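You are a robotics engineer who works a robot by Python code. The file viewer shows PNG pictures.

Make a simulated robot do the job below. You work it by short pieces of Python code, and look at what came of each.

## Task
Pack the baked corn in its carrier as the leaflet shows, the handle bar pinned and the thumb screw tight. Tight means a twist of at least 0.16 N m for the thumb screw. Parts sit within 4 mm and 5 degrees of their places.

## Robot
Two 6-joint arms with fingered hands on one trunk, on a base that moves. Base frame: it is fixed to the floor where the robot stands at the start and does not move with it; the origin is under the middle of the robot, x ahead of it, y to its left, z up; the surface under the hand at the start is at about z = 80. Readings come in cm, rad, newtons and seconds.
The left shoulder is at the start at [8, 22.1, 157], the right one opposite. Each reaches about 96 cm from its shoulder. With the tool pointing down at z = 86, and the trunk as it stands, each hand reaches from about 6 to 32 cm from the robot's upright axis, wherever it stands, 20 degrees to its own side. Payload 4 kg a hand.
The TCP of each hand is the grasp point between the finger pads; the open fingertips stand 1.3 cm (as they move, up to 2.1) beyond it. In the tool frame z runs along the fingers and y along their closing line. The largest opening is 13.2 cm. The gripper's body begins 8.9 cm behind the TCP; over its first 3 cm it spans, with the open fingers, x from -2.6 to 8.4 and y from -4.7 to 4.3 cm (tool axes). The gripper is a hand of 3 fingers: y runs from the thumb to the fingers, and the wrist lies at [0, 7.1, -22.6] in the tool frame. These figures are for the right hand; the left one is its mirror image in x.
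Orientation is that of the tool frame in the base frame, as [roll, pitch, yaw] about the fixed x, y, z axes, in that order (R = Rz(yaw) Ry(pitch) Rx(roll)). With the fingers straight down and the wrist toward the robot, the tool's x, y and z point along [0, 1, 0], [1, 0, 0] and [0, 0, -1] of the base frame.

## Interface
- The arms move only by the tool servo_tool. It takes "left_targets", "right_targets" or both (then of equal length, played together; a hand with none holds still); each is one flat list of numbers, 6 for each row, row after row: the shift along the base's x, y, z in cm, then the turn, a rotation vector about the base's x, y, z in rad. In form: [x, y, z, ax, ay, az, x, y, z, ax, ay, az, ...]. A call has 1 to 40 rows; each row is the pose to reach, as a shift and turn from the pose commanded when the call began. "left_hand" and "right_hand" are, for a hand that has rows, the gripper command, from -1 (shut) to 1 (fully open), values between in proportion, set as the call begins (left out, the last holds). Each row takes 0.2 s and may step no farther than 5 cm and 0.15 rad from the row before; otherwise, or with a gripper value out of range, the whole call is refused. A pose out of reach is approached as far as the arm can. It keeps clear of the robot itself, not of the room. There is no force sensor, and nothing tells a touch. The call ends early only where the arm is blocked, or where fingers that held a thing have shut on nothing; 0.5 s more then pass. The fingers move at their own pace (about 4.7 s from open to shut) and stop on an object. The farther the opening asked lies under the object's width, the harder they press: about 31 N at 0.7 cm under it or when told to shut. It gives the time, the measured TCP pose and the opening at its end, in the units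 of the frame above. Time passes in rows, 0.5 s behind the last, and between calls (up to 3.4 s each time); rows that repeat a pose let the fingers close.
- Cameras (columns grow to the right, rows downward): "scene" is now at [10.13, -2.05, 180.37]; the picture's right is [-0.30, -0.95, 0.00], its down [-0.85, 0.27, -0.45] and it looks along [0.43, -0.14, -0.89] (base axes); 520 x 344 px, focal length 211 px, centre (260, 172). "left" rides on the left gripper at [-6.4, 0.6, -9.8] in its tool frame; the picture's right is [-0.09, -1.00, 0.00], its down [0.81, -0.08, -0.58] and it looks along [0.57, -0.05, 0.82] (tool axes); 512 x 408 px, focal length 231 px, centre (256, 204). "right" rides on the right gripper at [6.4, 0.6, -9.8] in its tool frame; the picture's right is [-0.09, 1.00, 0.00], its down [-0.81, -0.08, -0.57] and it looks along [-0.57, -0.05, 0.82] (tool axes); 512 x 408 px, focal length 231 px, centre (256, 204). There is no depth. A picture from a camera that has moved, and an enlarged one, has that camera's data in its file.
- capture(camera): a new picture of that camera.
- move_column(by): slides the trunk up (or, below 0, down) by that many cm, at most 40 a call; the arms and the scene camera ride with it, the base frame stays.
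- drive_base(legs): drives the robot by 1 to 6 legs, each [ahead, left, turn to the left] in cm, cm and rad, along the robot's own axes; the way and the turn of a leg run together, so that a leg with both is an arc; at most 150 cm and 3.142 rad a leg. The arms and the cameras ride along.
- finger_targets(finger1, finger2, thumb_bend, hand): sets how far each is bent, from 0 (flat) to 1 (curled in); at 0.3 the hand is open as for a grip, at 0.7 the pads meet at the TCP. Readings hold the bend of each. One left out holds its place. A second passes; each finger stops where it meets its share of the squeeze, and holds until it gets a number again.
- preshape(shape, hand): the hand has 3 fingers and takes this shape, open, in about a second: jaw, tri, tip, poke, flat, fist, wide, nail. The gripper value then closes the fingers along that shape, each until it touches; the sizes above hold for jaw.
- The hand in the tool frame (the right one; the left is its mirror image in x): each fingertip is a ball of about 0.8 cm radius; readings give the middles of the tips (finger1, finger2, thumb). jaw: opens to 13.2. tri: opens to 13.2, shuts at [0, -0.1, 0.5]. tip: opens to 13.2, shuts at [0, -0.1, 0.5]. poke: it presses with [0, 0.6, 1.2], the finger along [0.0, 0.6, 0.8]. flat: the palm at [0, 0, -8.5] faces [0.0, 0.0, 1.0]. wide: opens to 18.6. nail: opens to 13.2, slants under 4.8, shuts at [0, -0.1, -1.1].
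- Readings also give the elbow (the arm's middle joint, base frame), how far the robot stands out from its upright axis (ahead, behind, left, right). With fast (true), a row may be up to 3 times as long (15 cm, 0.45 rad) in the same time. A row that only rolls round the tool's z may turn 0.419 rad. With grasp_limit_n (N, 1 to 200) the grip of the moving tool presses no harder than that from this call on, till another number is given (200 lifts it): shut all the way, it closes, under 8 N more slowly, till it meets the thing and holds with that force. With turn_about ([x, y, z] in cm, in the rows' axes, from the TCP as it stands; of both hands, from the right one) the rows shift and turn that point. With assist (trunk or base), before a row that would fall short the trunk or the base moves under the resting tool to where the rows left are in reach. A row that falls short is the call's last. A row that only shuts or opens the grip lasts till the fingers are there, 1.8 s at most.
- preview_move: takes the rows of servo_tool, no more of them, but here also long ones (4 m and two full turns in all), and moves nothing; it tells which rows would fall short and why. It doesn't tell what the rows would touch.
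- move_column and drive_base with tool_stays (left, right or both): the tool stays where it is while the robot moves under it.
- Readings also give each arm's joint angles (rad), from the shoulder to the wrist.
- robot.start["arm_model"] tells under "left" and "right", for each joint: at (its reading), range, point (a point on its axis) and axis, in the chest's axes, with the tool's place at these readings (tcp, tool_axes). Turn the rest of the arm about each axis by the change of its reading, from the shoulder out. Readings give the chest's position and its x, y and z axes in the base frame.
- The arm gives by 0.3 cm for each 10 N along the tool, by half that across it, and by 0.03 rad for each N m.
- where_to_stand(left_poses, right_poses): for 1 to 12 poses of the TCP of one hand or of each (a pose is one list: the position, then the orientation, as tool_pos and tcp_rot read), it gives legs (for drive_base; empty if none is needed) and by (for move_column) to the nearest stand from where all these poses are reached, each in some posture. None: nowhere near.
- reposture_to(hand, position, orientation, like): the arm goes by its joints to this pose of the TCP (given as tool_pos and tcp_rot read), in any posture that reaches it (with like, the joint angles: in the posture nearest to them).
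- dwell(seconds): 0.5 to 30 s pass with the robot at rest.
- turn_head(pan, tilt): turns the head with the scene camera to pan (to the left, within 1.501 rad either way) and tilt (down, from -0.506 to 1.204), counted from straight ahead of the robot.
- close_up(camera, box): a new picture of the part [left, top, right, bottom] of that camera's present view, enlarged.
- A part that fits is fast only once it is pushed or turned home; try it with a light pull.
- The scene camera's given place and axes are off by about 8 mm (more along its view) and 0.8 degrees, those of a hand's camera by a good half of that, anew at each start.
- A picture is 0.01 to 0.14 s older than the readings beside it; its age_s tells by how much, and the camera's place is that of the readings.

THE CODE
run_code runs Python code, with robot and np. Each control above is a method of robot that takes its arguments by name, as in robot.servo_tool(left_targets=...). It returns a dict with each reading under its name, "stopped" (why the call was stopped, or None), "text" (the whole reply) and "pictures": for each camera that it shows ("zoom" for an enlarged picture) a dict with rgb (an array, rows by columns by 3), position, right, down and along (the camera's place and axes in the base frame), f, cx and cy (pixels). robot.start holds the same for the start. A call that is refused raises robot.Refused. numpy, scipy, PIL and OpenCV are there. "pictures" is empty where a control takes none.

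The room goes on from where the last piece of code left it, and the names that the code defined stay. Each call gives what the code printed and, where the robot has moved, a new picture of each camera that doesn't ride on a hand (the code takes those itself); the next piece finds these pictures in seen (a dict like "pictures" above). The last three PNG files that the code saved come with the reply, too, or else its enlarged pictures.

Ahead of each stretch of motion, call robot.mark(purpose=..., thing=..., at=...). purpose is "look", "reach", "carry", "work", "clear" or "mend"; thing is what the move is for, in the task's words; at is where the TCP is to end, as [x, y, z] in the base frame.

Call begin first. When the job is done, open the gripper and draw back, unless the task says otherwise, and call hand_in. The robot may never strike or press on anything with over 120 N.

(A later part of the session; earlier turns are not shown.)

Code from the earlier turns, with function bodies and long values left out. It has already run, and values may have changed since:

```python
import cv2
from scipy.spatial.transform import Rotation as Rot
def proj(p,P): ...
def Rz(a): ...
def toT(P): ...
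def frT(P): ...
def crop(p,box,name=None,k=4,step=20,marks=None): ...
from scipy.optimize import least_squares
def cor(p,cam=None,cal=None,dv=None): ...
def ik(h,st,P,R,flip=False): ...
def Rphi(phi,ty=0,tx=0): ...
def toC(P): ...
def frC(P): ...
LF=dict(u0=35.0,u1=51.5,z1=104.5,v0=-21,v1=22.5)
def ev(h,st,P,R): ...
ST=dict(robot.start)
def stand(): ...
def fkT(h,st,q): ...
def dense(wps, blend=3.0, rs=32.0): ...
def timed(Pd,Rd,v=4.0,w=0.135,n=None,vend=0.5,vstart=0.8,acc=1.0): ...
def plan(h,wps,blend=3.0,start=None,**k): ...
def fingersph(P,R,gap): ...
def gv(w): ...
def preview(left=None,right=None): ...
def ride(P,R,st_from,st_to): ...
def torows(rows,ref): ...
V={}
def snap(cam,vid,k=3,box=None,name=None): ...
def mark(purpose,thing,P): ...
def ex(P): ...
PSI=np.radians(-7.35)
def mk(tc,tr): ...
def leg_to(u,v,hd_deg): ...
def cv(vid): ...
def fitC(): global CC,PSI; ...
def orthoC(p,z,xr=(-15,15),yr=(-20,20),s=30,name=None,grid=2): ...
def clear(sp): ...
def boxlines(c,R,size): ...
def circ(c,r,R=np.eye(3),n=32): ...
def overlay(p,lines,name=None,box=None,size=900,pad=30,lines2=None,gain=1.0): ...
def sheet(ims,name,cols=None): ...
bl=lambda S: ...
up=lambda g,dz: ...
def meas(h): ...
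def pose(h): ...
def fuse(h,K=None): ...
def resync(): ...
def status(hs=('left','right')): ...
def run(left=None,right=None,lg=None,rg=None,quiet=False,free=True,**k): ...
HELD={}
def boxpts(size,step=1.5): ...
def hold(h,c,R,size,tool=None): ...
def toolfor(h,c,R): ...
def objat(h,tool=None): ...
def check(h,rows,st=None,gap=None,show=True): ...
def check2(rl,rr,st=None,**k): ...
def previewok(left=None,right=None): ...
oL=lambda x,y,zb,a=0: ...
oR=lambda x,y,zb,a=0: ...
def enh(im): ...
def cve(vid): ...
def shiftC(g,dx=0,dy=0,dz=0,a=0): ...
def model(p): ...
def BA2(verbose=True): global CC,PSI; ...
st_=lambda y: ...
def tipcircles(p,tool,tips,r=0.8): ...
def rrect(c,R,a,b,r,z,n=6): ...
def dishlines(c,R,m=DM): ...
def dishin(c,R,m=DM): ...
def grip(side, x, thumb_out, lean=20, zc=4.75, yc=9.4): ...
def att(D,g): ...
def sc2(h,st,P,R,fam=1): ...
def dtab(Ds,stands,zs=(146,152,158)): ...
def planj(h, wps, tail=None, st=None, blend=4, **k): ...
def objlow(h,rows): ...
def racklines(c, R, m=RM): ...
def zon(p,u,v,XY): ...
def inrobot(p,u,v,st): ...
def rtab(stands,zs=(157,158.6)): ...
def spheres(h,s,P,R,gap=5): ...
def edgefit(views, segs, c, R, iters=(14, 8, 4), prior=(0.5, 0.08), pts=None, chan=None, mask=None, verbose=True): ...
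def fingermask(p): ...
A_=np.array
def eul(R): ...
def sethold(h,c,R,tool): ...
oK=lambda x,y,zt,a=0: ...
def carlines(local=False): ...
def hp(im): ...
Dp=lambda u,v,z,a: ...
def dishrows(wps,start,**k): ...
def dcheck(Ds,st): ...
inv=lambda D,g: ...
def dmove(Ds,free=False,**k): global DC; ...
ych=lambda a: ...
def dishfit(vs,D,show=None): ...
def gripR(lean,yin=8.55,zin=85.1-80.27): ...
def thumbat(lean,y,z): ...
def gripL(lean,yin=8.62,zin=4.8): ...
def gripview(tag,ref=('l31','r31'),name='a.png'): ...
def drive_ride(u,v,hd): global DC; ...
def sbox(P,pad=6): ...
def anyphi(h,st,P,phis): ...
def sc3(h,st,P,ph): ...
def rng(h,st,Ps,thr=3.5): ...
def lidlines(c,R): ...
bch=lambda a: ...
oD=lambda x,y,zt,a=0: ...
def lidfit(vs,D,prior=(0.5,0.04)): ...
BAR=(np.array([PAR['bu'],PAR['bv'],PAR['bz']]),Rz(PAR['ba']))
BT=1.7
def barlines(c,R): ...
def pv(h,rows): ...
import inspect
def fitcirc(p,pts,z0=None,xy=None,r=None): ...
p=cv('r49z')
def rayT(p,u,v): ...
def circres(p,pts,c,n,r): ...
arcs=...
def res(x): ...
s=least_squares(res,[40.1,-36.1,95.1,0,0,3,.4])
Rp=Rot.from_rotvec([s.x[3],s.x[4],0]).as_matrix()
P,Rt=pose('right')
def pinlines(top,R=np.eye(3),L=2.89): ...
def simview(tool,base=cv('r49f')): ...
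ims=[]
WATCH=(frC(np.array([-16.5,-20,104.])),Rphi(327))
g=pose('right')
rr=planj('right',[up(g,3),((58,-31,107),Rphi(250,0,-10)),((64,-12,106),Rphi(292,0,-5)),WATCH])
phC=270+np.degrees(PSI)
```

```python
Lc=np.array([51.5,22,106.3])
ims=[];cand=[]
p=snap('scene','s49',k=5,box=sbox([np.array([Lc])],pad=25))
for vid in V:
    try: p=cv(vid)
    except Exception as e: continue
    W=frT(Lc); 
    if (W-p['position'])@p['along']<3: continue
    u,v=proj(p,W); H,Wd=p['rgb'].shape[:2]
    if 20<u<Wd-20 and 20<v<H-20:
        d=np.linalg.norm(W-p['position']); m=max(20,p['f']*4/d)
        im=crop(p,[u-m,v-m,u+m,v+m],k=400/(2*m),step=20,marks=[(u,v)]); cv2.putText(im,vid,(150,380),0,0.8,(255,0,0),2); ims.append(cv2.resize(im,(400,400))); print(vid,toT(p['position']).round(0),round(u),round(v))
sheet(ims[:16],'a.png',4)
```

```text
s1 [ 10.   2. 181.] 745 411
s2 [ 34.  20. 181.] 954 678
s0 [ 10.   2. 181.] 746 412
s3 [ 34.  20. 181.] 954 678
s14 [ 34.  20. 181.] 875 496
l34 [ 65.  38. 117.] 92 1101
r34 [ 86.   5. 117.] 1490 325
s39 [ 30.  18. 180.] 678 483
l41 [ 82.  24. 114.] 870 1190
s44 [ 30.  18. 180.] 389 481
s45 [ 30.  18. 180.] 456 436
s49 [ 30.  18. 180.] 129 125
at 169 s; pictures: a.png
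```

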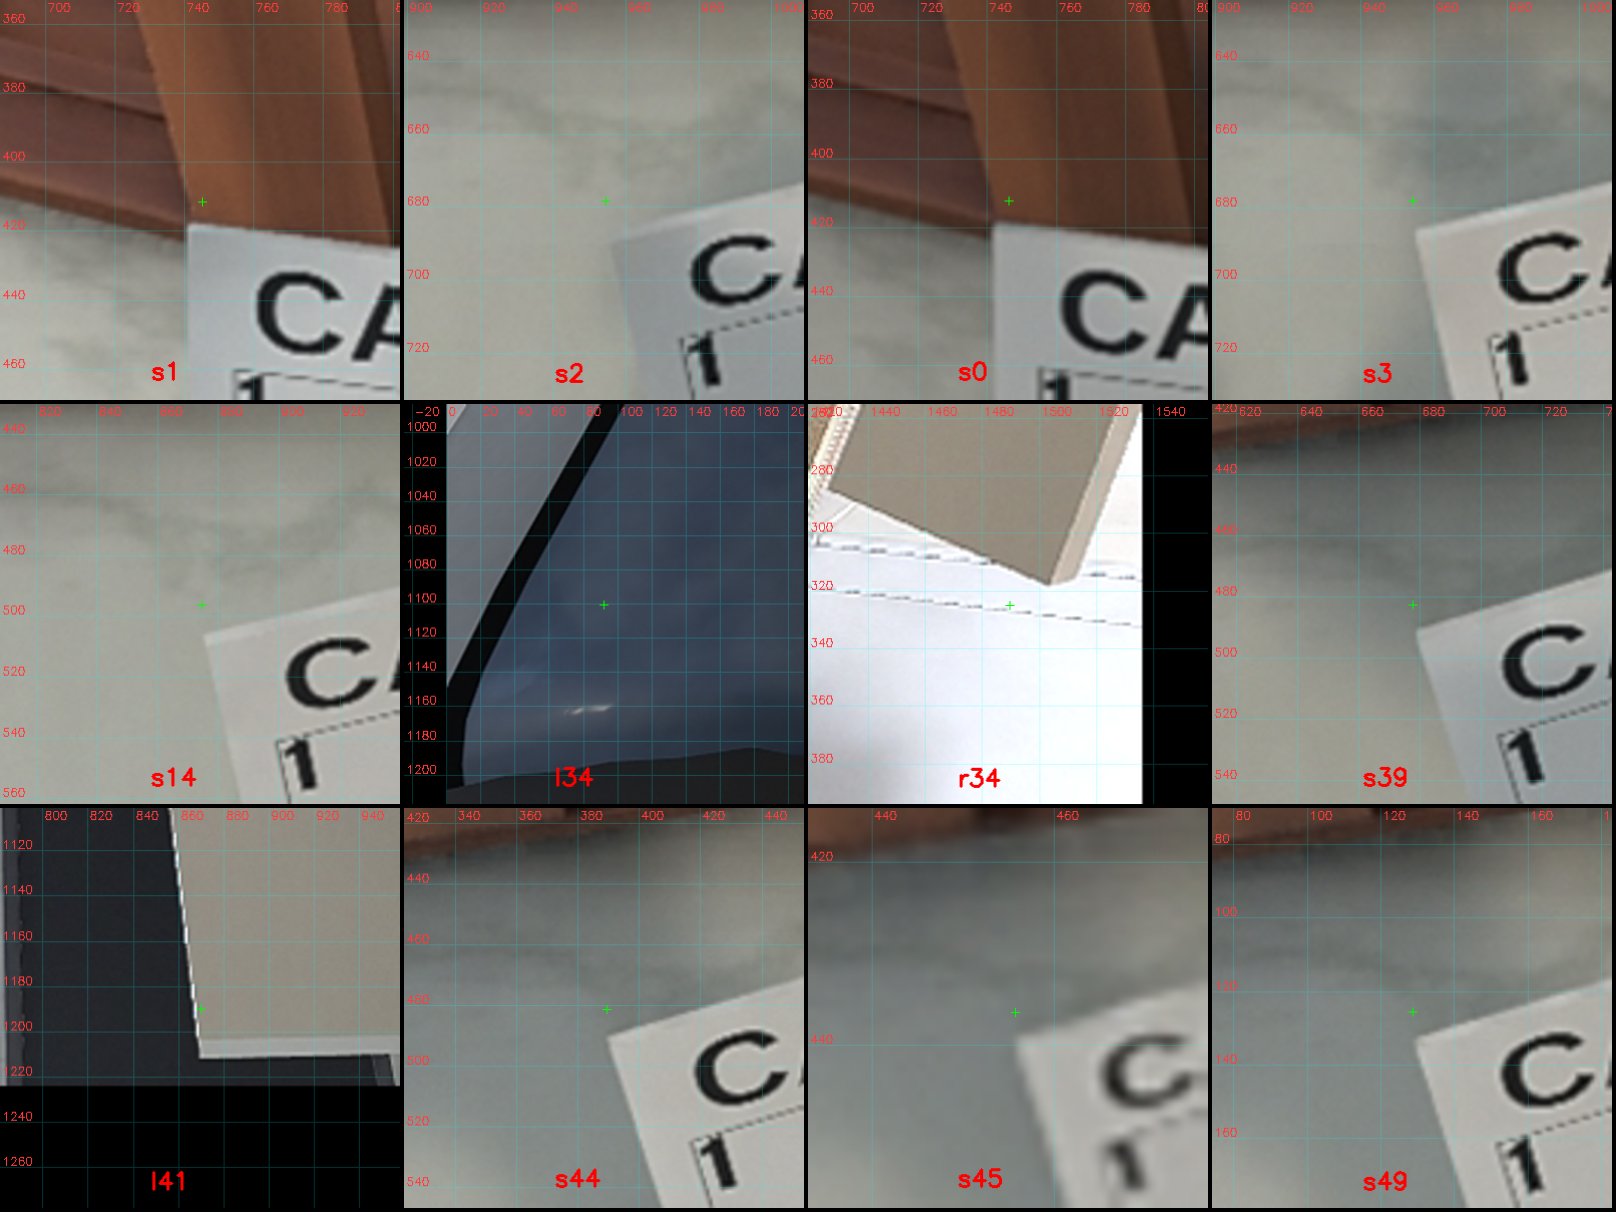

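```python
LF.update(u1=51.2,z1=106.9)
WATCH=(frC(np.array([-14.2,-18.5,103.5])),Rphi(328))
g=pose('right')
rr=planj('right',[up(g,2),((58,-31,107),Rphi(250,0,-10)),((65,-12,106),Rphi(292,0,-5)),WATCH])
check('right',rr); ok=previewok(right=rr)
overlay(simview(WATCH),carlines(),'a.png',box=[0,0,512,408],size=700)
```

```text
right 21 rows; margin 0.23 jump 0.11 zmin 94.6 {'wall': 6.2, 'leaf': 4.1, 'upr': 13.7, 'dow': 14.1} ('obj', {'wall': 10.2, 'leaf': 8.4, 'upr': 15.8, 'dow': 10.8}) q_end [-0.5  -0.23  0.    2.12 -0.59 -1.51 -2.17]
['every row is in reach']
at 169 s; pictures: scene, a.png
```

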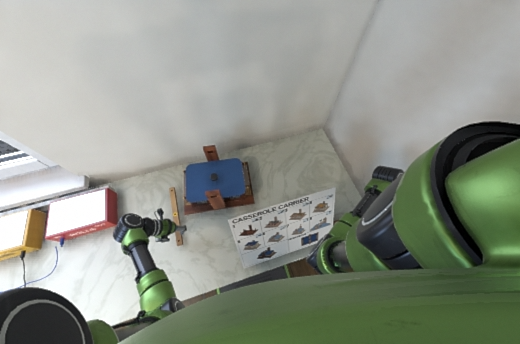

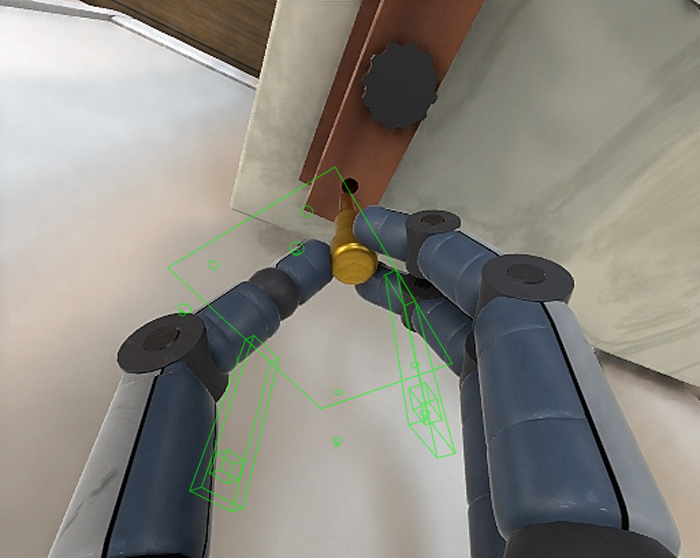

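```python
mark('carry','pin',WATCH[0])
r=run(right=rr)
p=snap('right','r50',k=4,box=[120,120,400,408])
overlay(cv('r50'),carlines(),'a.png',box=[0,0,1120,1152],size=1152,lines2=pinlines(*objat('right',pose('right'))))
p=snap('left','l50',k=3)
overlay(cv('l50'),barlines(*BAR),'b.png',size=900,pad=100)
p=snap('scene','s50',k=6,box=sbox(barlines(*BAR)+carlines()))
overlay(cv('s50'),barlines(*BAR)+carlines(),'c.png',size=1200)
```

```text
t 173.7 stopped None stand [ 19.96  20.06  -0.   156.49]
  right [ 59.74   7.94 103.46] [327.79  -0.06  -0.21] err [ 0.07  0.08 -0.04] [ 0.16  0.14 -0.21] open 0.72 q [-0.49 -0.23  0.    2.11 -0.59 -1.5  -2.16]
at 174 s; pictures: scene, a.png, b.png, c.png
```

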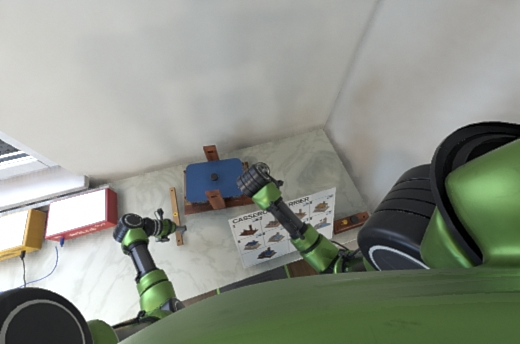

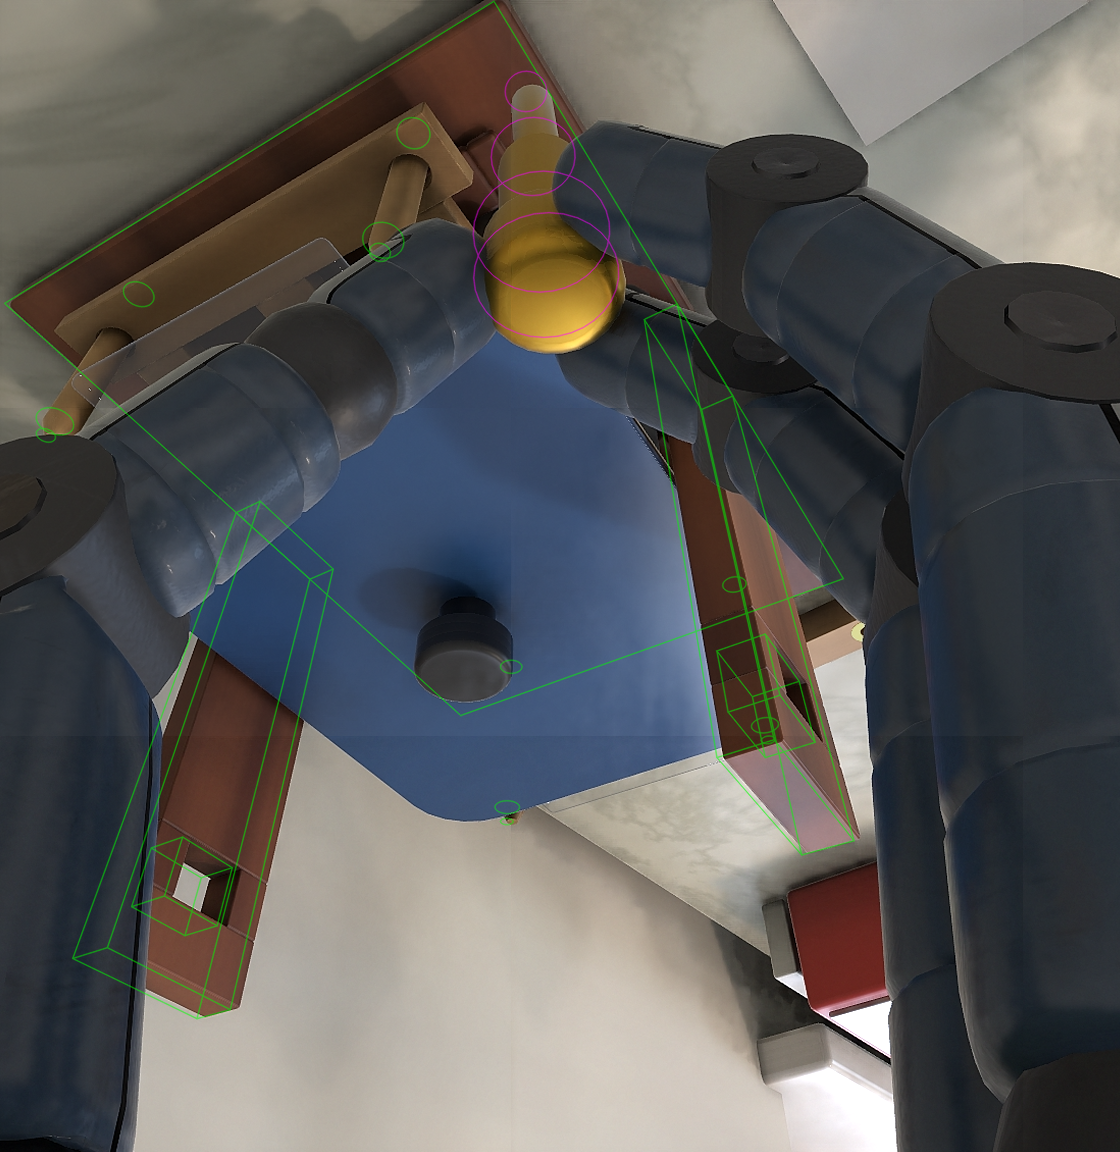

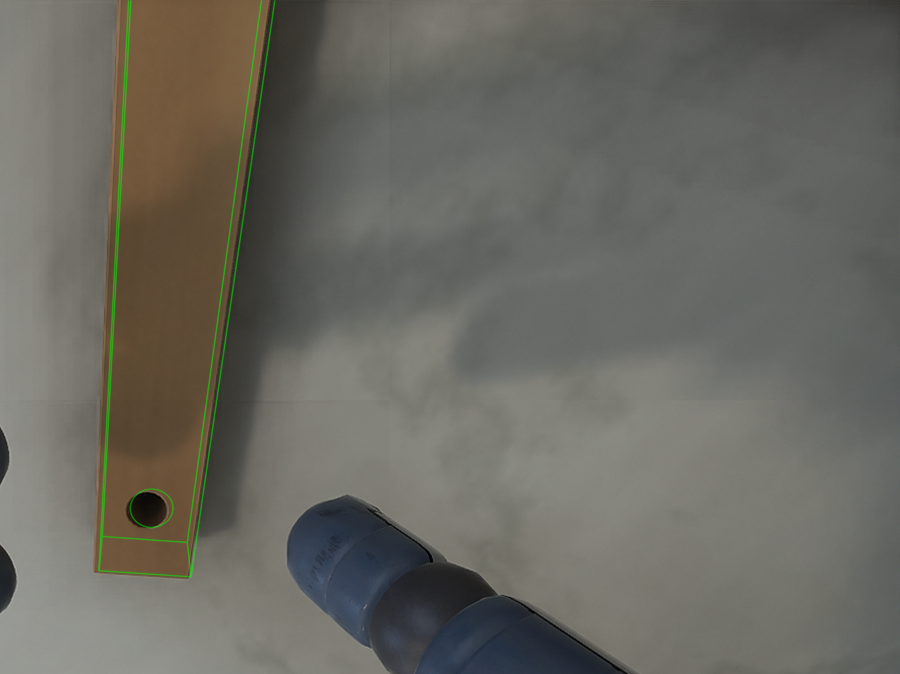

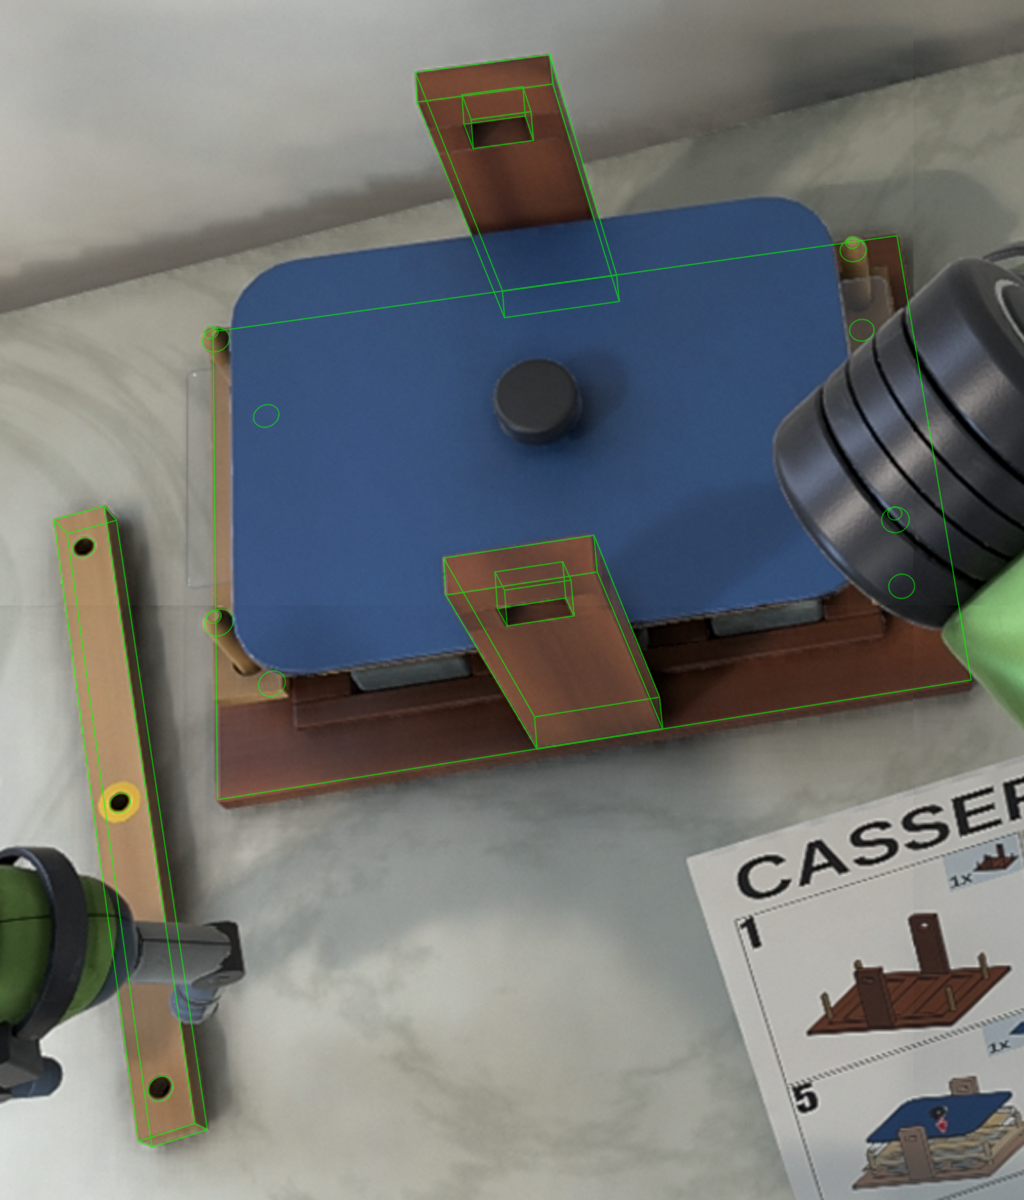

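```python
gBar=(BAR[0]+BAR[1]@np.array([-11.6,0.06,0]),Rphi(270.63)); gBar[0][2]=81.52
rl=plan('left',[up(gBar,2),gBar],blend=1.5,v=2)
check('left',rl)
mark('reach','handle bar',gBar[0])
r=run(left=rl)
p=snap('left','l51',k=3)
overlay(cv('l51'),barlines(*BAR),'a.png',size=1100,box=[300,0,1250,900],lines2=tipcircles(cv('l51'),meas('left'),ST['left_fingertips']))
```

```text
left 4 rows; margin 0.36 jump 0.06 zmin 80.1 {'wall': 33.6, 'leaf': 22.1, 'upr': 15.0, 'dow': 9.2}  q_end [ 0.39 -0.14  0.    1.38  0.64 -1.55  1.07]
t 175.6 stopped None stand [ 19.97  20.07  -0.   156.49]
  left [55.84 46.54 81.4 ] [270.43   0.     0.21] err [-0.06 -0.   -0.12] [-0.21 -0.   -0.2 ] open 4.7 q [ 0.39 -0.14  0.    1.37  0.64 -1.55  1.06]
at 176 s; pictures: scene, a.png
```

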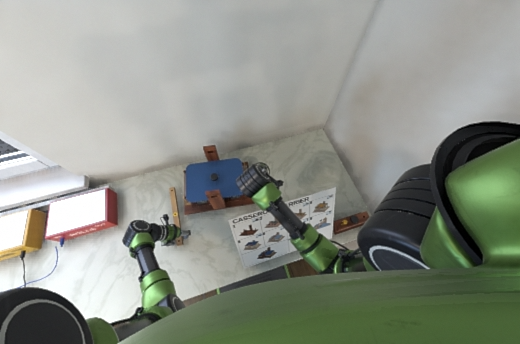

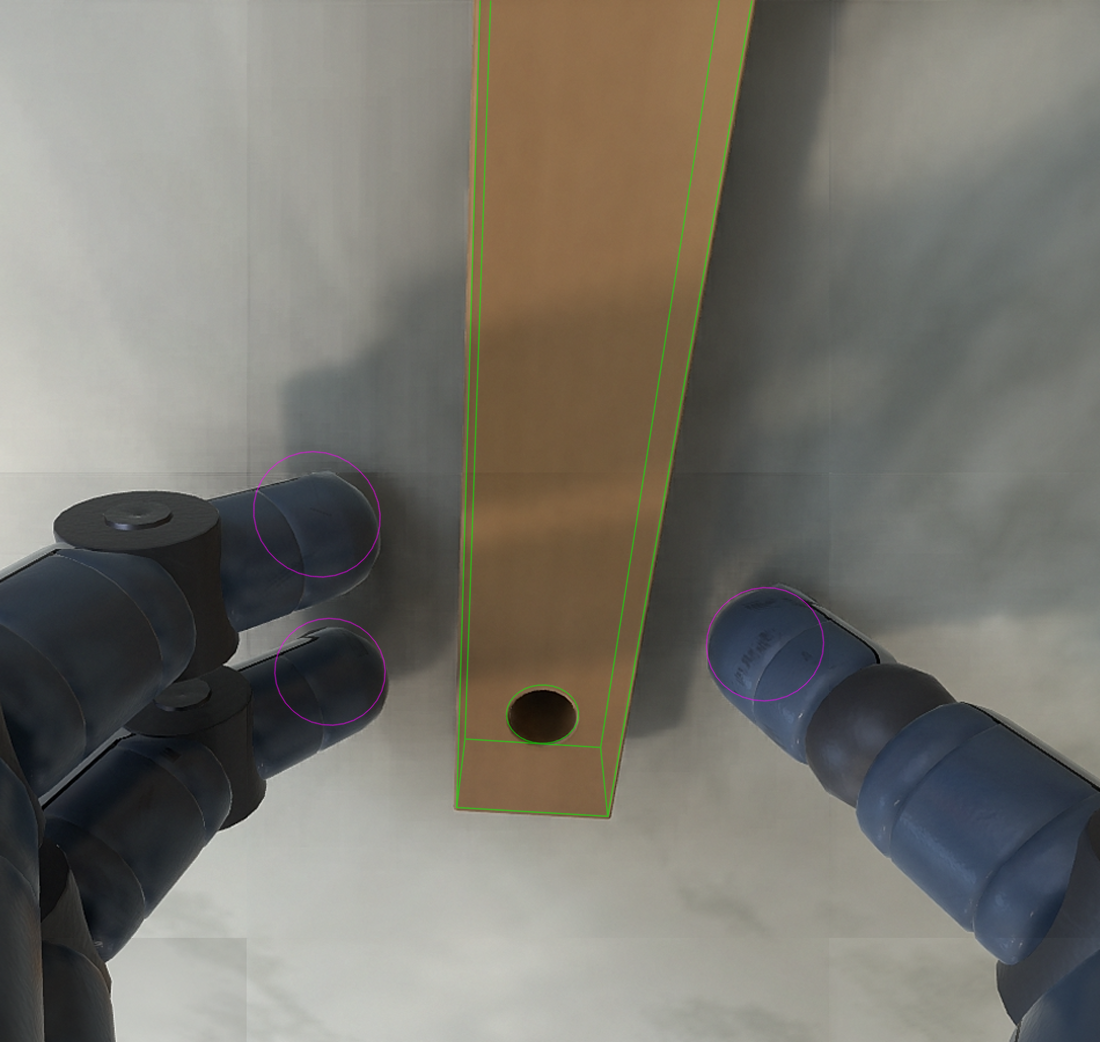

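```python
r=run(left=[pose('left')],lg=-1,grasp_limit_n=200,free=False)
print({k:np.round(v,2) for k,v in ST.items() if 'left' in k and ('tip' in k or 'bend' in k)})
p=snap('left','l52',k=3)
overlay(cv('l52'),barlines(*BAR),'a.png',size=1000,box=[300,0,1250,900],lines2=tipcircles(cv('l52'),meas('left'),ST['left_fingertips']))
p=snap('scene','s52',k=6,box=sbox(barlines(*BAR),pad=15))
overlay(cv('s52'),barlines(*BAR),'c.png',size=900,pad=60)
```

```text
t 177.8 stopped None stand [ 19.97  20.07  -0.   156.49]
  left [55.84 46.53 81.38] [270.43   0.11   0.21] err [-0.05 -0.01 -0.11] [-0.16  0.11 -0.15] open 2.12 q [ 0.39 -0.14  0.    1.37  0.64 -1.55  1.06]
{'left_bend': array([0.65, 0.65, 0.63]), 'left_fingertips': array([[-1.13,  1.53,  0.53],
       [ 1.14,  1.6 ,  0.53],
       [ 0.02, -1.78,  0.28]])}
at 178 s; pictures: scene, a.png, c.png
```

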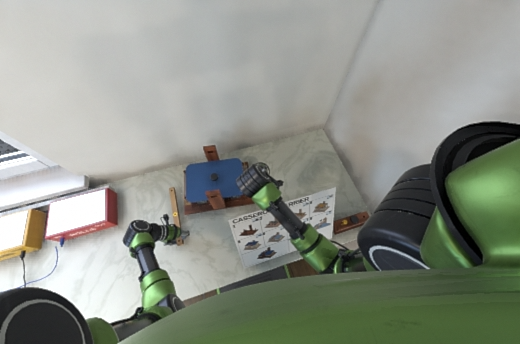

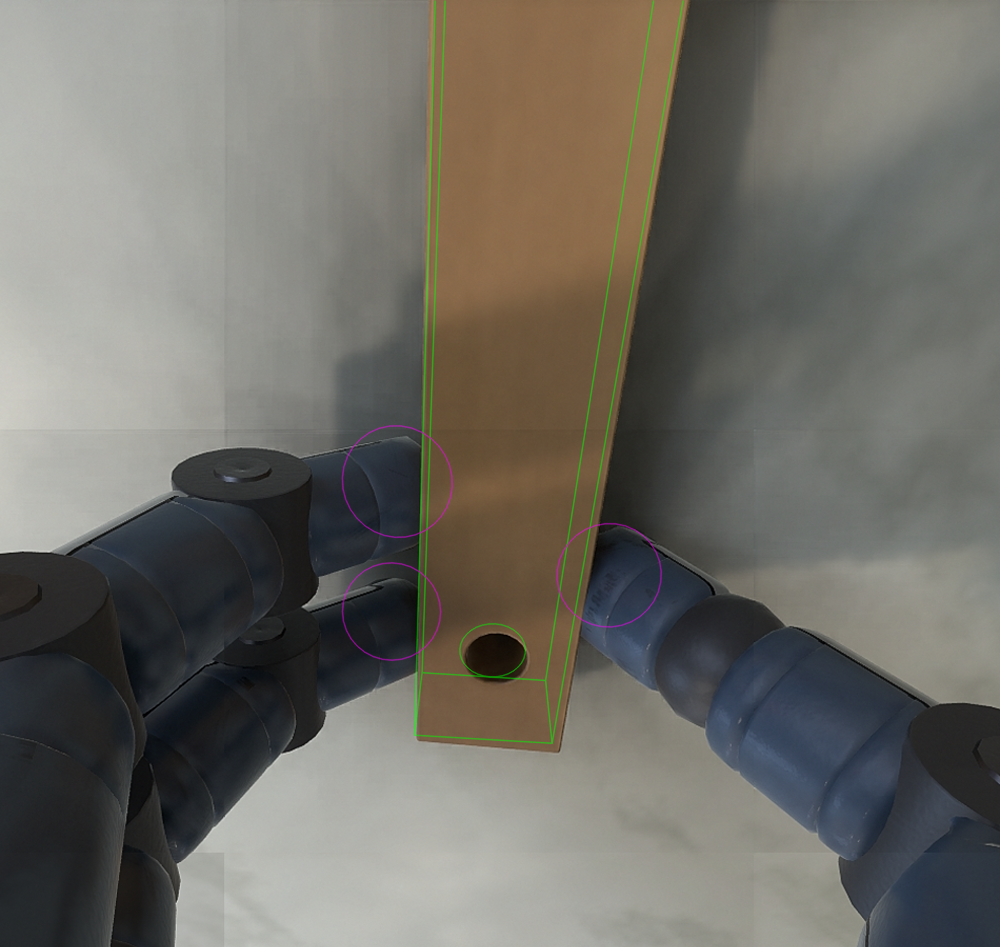

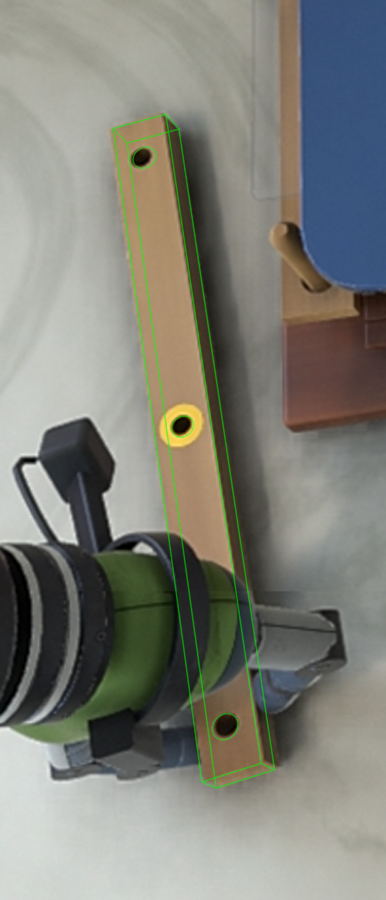

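```python
hold('left',BAR[0],BAR[1],(28.96,2.3,3.4),tool=meas('left'))
g=pose('left')
rl=plan('left',[up(g,4)],v=1.5)
mark('carry','handle bar',frC(np.array([-39,0,98.])))
r=run(left=rl)
print({k:np.round(v,2) for k,v in ST.items() if 'left' in k and ('tip' in k or 'bend' in k)})
B=objat('left')
p=snap('left','l53',k=3)
overlay(cv('l53'),barlines(*B),'a.png',size=1000,box=[300,0,1250,900])
p=snap('scene','s53',k=6,box=sbox(barlines(*B),pad=15))
overlay(cv('s53'),barlines(*B),'c.png',size=900,pad=60)
```

```text
t 179.1 stopped None stand [ 19.97  20.07  -0.   156.49]
  left [55.95 46.48 85.41] [270.54   0.23   0.21] err [ 0.06 -0.06 -0.08] [-0.16  0.23 -0.04] open 2.12 q [ 0.39 -0.18  0.    1.53  0.64 -1.65  1.14]
{'left_bend': array([0.65, 0.65, 0.63]), 'left_fingertips': array([[-1.13,  1.53,  0.53],
       [ 1.14,  1.6 ,  0.53],
       [ 0.02, -1.78,  0.28]])}
at 179 s; pictures: scene, a.png, c.png
```

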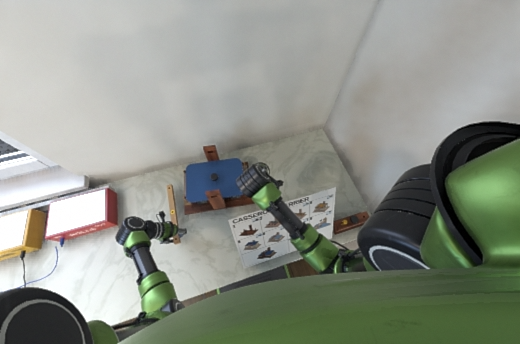

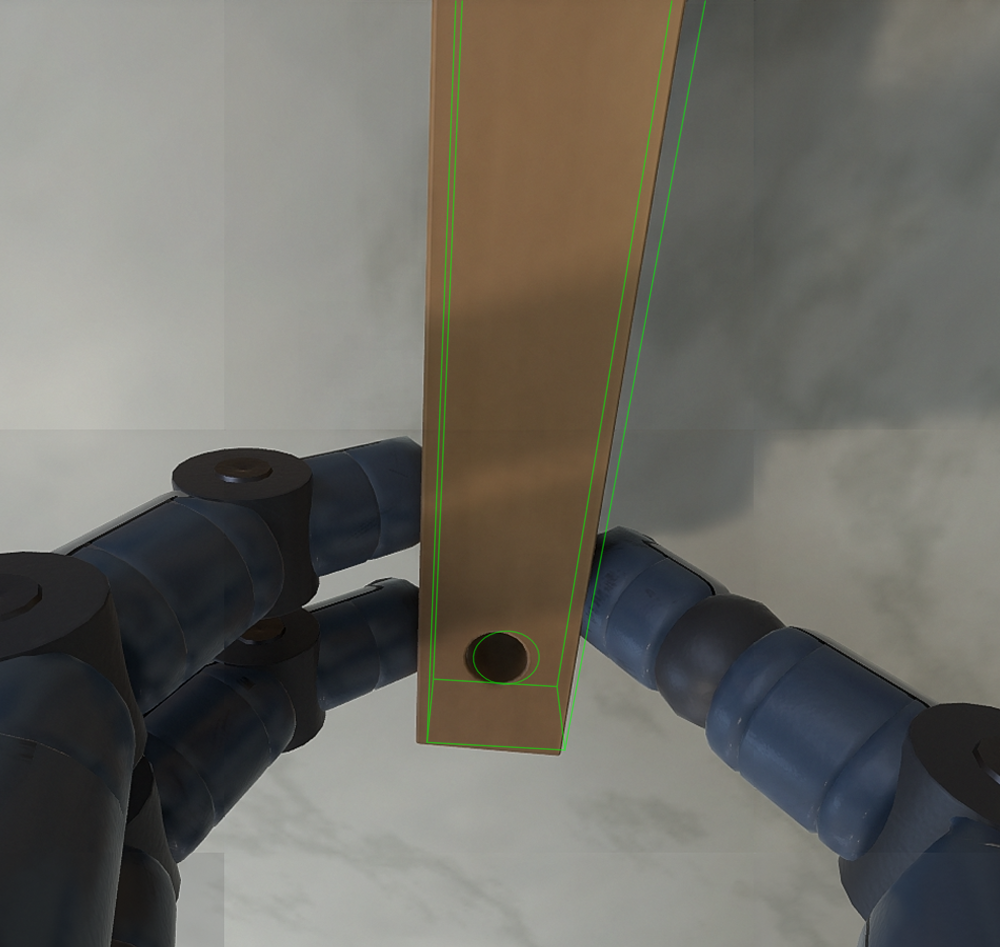

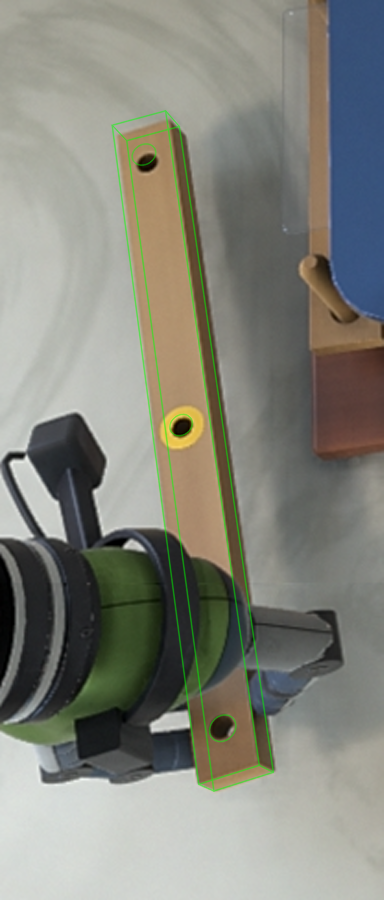

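```python
MOUNT={}
for h in ['left','right']:
    ps=[];Rs=[]
    for vid,p in V.items():
        if p.get('cam')==h and 'tool' in p:
            q=cor(p); P,R=p['tool']; Rc=np.c_[toT(q['right']),toT(q['down']),toT(q['along'])]
            ps.append(R.T@(toT(q['position'])-P)); Rs.append(R.T@Rc)
    ps=np.array(ps); Rm=Rot.from_matrix(np.array(Rs)); R0=Rm.mean(); d=(Rm*R0.inv()).as_rotvec()
    MOUNT[h]=(np.median(ps,0),(Rot.from_rotvec(np.median(d,0))*R0).as_matrix()); print(h,len(ps),MOUNT[h][0],1.48*np.median(abs(ps-np.median(ps,0)),0),np.degrees(1.48*np.median(abs(d),0)))
def ct(vid,tool=None):
    p=V[vid]; q=dict(p); P,R=tool or p['tool']; t,Rc=MOUNT[p['cam']]
    q['position']=frT(P+R@t); q['right'],q['down'],q['along']=[frT(x) for x in (R@Rc).T]; return q
# pin in hand relative to mount
pz=cv('r49z'); Rc=np.c_[toT(pz['right']),toT(pz['down']),toT(pz['along'])]; t,Rm=MOUNT['right']
HELD['right']=(t+Rm@Rc.T@(s.x[:3]-toT(pz['position'])),Rm@Rc.T@Rp,HELD['right'][2]); print(HELD['right'][0],HELD['right'][1][:,2])
hl,hw=14.48,1.15
segL=[A_([[-hl,hw,0],[-3,hw,0]]),A_([[-hl,-hw,0],[-3,-hw,0]]),A_([[-hl,-hw,0],[-hl,hw,0]]),circ(np.array([-12.66,0,0]),.5)]
segS=[A_([[-4,hw,0],[hl,hw,0]]),A_([[-5,-hw,0],[hl,-hw,0]]),A_([[-5,-hw,-BT],[hl,-hw,-BT]]),A_([[hl,-hw,0],[hl,hw,0]]),A_([[-hl,-hw,-BT],[-hl,hw,-BT]]),circ(np.array([-12.66,0,0]),.5),circ(np.array([12.66,0,0]),.5)]
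Bf=edgefit([ct('l53'),cv('s53')],[segL,segS],*objat('left',pose('left')),iters=(14,8,4,3))
print(Bf[0],eul(Bf[1]))
Bl=edgefit([ct('l53')],[segL],*Bf,iters=(4,3),prior=(3,0.3)); print(Bl[0],eul(Bl[1]))
B0=edgefit([ct('l51')],[segL],*BAR,iters=(10,4,3),prior=(3,0.3)); print(B0[0],eul(B0[1]))
overlay(ct('l53'),barlines(*Bf),'a.png',size=1000,box=[300,0,1250,900]);
overlay(cv('s53'),barlines(*Bf),'c.png',size=1200,pad=60);
```

```text
left 47 [-5.419  0.526 -9.537] [0.109 0.096 0.102] [0.139 0.189 0.141]
right 32 [ 6.071  0.875 -9.763] [0.1   0.046 0.112] [0.197 0.097 0.108]
[-0.119  0.396 -0.156] [-0.001  0.049 -0.999]
edgefit n [67, 216] median res 0.48 d [ 0.03 -0.01 -0.34] [-4.3   2.39  0.23]
[67.599 46.634 85.733] [-4.15  2.39  0.92]
edgefit n [74] median res 0.53 d [0.11 0.06 0.37] [ 0.82 -1.02  0.28]
[67.712 46.696 86.106] [-3.35  1.36  1.23]
edgefit n [79] median res 0.42 d [-0.03  0.02  0.22] [-0.28 -0.69  0.16]
[67.477 46.631 82.199] [-0.29 -0.69  0.79]
at 179 s; pictures: a.png, c.png
```

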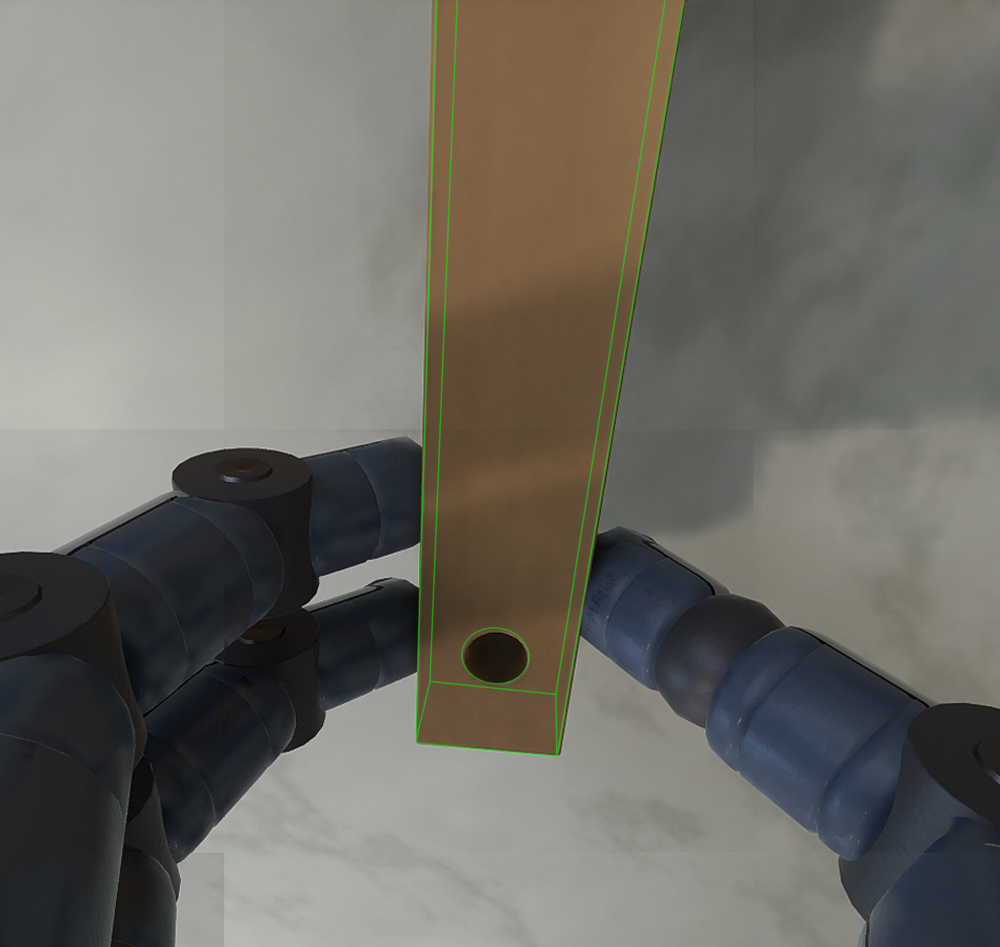

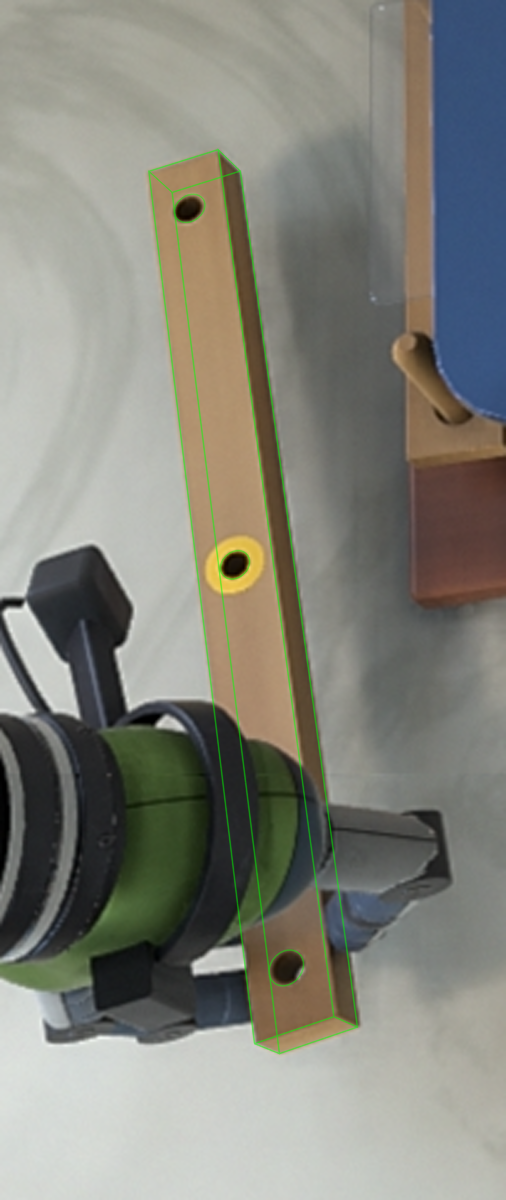

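```python
Rb=Rot.from_euler('xyz',[-3.6,2.3,0.92],degrees=True).as_matrix()
print(eul(Rb))
sethold('left',Bf[0],Rb,pose('left'))
HELD['left']=(HELD['left'][0],HELD['left'][1],np.array([[x,y,z_] for x in np.linspace(-hl,hl,30) for y in(-hw,hw) for z_ in(0,-BT)]))
def barC(x,y=0,z=98.57,roll=0,pitch=0,yaw=0): return toolfor('left',frC(np.array([x,y,z],float)),Rz(PSI)@Rot.from_euler('xyz',[roll,pitch,yaw],degrees=True).as_matrix())
print(toC(Bf[0]))
rl=plan('left',[barC(-22,17,96,yaw=6,roll=-2),barC(-28.3,5,98.6,yaw=1),barC(-27.6)],blend=4,v=3)
check2(rl,[pose('right')]); previewok(left=rl)
print(barC(-27.6))
```

```text
[-3.6   2.3   0.92]
[-11.31   20.969  85.733]
left 14 rows; margin 0.17 jump 0.25 zmin 84.9 {'wall': 35.1, 'leaf': 8.0, 'upr': 15.8, 'dow': 11.4} ('obj', {'wall': 17.5, 'leaf': 5.0, 'upr': 1.3, 'dow': 3.7}) q_end [-0.66 -0.75  0.    2.27  0.57 -1.2   1.96]
right 1 rows; margin 0.45 jump 0.00 zmin 102.1 {'wall': 34.6, 'leaf': 4.1, 'upr': 13.7, 'dow': 14.1} ('obj', {'wall': 39.0, 'leaf': 8.5, 'upr': 15.7, 'dow': 10.6}) q_end [-0.49 -0.23  0.    2.12 -0.59 -1.51 -2.17]
arm-arm 18.5
["left hand would fall short: row 5, 6, 7, 8, 9, 10, 11, 12, 13, 14, 15 (row 5: the arm would meet the robot's body; short by 1.1 cm and 0.0 rad; another posture of the arm reaches the last pose; with assist the robot looks for a place from which the rows are in reach)"]
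(array([37.194, 29.552, 97.844]), array([[-0.99 ,  0.134,  0.047],
       [ 0.137,  0.989,  0.056],
       [-0.039,  0.061, -0.997]]))
at 179 s; pictures: scene
```

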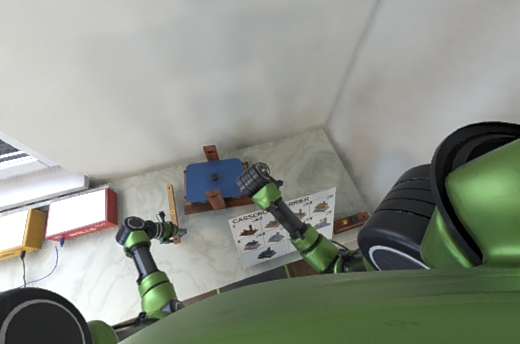

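```python
for wp in [[barC(-14,19,95,yaw=6,roll=-2),barC(-22,8,98.6,yaw=3),barC(-28.2,4,98.6,yaw=3),barC(-27.6)],
           [barC(-16,17,95,yaw=7,roll=-2),barC(-22,7,98.6,yaw=6),barC(-28.2,3,98.6,yaw=6),barC(-27.6)]]:
    rl=plan('left',wp,blend=4,v=3)
    check2(rl,[pose('right')]); previewok(left=rl)
    for P,R in rl: print(P.round(1), ik('left',stand(),P,R)['q'].round(2))
```

```text
left 14 rows; margin 0.20 jump 0.18 zmin 85.2 {'wall': 34.6, 'leaf': 8.0, 'upr': 14.8, 'dow': 11.2} ('obj', {'wall': 17.0, 'leaf': 5.0, 'upr': 1.3, 'dow': 4.2}) q_end [-0.66 -0.75  0.    2.27  0.57 -1.2   1.96]
right 1 rows; margin 0.45 jump 0.00 zmin 102.1 {'wall': 34.6, 'leaf': 4.1, 'upr': 13.7, 'dow': 14.1} ('obj', {'wall': 39.0, 'leaf': 8.5, 'upr': 15.7, 'dow': 10.6}) q_end [-0.49 -0.23  0.    2.12 -0.59 -1.51 -2.17]
arm-arm 18.5
['every row is in reach']
[55.5 46.4 86.6] [ 0.39 -0.2   0.    1.6   0.64 -1.68  1.16]
[54.9 46.1 88.7] [ 0.39 -0.24  0.    1.69  0.64 -1.72  1.18]
[54.  45.8 91.3] [ 0.39 -0.28  0.    1.81  0.64 -1.77  1.21]
[52.8 45.1 93.9] [ 0.38 -0.33  0.    1.92  0.64 -1.81  1.24]
[50.9 43.3 95.1] [ 0.33 -0.4   0.    2.01  0.64 -1.8   1.28]
[48.9 41.4 95.8] [ 0.26 -0.47  0.    2.08  0.64 -1.76  1.32]
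[47.  39.4 96.6] [ 0.18 -0.53  0.    2.14  0.64 -1.71  1.37]
[45.  37.5 97.4] [ 0.07 -0.6   0.    2.2   0.64 -1.65  1.44]
[42.7 35.8 97.8] [-0.05 -0.67  0.    2.24  0.64 -1.56  1.52]
[40.2 34.5 97.9] [-0.17 -0.74  0.    2.27  0.64 -1.46  1.59]
[38.1 33.2 97.9] [-0.32 -0.79  0.    2.28  0.63 -1.34  1.7 ]
[37.2 31.6 97.9] [-0.5  -0.79  0.    2.28  0.6  -1.25  1.83]
[37.2 30.3 97.9] [-0.61 -0.77  0.    2.28  0.58 -1.21  1.92]
[37.2 29.6 97.8] [-0.66 -0.75  0.    2.27  0.57 -1.2   1.96]
left 13 rows; margin 0.25 jump 0.16 zmin 85.1 {'wall': 34.9, 'leaf': 8.0, 'upr': 14.5, 'dow': 11.2} ('obj', {'wall': 17.2, 'leaf': 5.0, 'upr': 1.2, 'dow': 3.3}) q_end [-0.66 -0.75  0.    2.27  0.57 -1.2   1.96]
right 1 rows; margin 0.45 jump 0.00 zmin 102.1 {'wall': 34.6, 'leaf': 4.1, 'upr': 13.7, 'dow': 14.1} ('obj', {'wall': 39.0, 'leaf': 8.5, 'upr': 15.7, 'dow': 10.6}) q_end [-0.49 -0.23  0.    2.12 -0.59 -1.51 -2.17]
arm-arm 18.5
['every row is in reach']
[55.3 46.2 86.5] [ 0.39 -0.21  0.    1.6   0.64 -1.67  1.16]
[54.2 45.5 88.4] [ 0.38 -0.26  0.    1.7   0.64 -1.7   1.19]
[52.7 44.6 90.9] [ 0.37 -0.32  0.    1.83  0.65 -1.73  1.22]
[51.2 43.7 93.3] [ 0.35 -0.38  0.    1.95  0.65 -1.76  1.26]
[49.5 41.9 94.9] [ 0.29 -0.45  0.    2.04  0.65 -1.74  1.31]
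[47.7 39.7 95.8] [ 0.19 -0.52  0.    2.11  0.65 -1.69  1.39]
[45.9 37.5 96.7] [ 0.07 -0.58  0.    2.17  0.65 -1.61  1.48]
[44.  35.3 97.5] [-0.07 -0.64  0.    2.22  0.64 -1.52  1.59]
[41.6 33.6 97.9] [-0.22 -0.7   0.    2.25  0.63 -1.42  1.69]
[39.2 32.5 97.9] [-0.37 -0.76  0.    2.27  0.61 -1.3   1.79]
[37.5 31.4 97.9] [-0.52 -0.79  0.    2.28  0.58 -1.2   1.9 ]
[37.1 30.2 97.9] [-0.63 -0.77  0.    2.28  0.57 -1.19  1.96]
[37.2 29.6 97.8] [-0.66 -0.75  0.    2.27  0.57 -1.2   1.96]
at 179 s; pictures: scene
```

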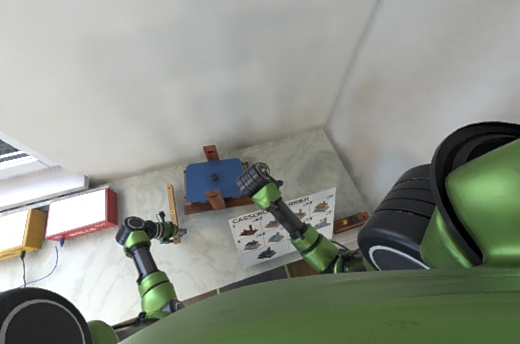

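```python
mark('carry','handle bar',rl[-1][0])
r=run(left=rl)
def barviews(n):
    B=objat('left',pose('left'))
    snap('left','l%d'%n,k=3); snap('scene','s%d'%n,k=6,box=sbox(barlines(*B)+carlines(),pad=5)); snap('right','r%d'%n,k=6,box=[130,240,360,408])
    return B
B=barviews(54)
overlay(ct('l54'),barlines(*B),'a.png',size=1000,box=[0,0,1536,1224]);
overlay(ct('r54'),barlines(*B),'b.png',size=1380,box=[0,0,1380,1008],lines2=carlines());
overlay(cv('s54'),barlines(*B),'c.png',size=1300,pad=60,lines2=carlines());
```

```text
t 182.2 stopped None stand [ 19.82  20.21  -0.   156.43]
  left [37.09 29.61 97.88] [262.06  -2.18  -3.59] err [-0.11  0.06  0.04] [ 0.06  0.03 -0.08] open 2.09 q [-0.68 -0.75  0.    2.26  0.56 -1.18  1.97]
at 182 s; pictures: scene, a.png, b.png, c.png
```

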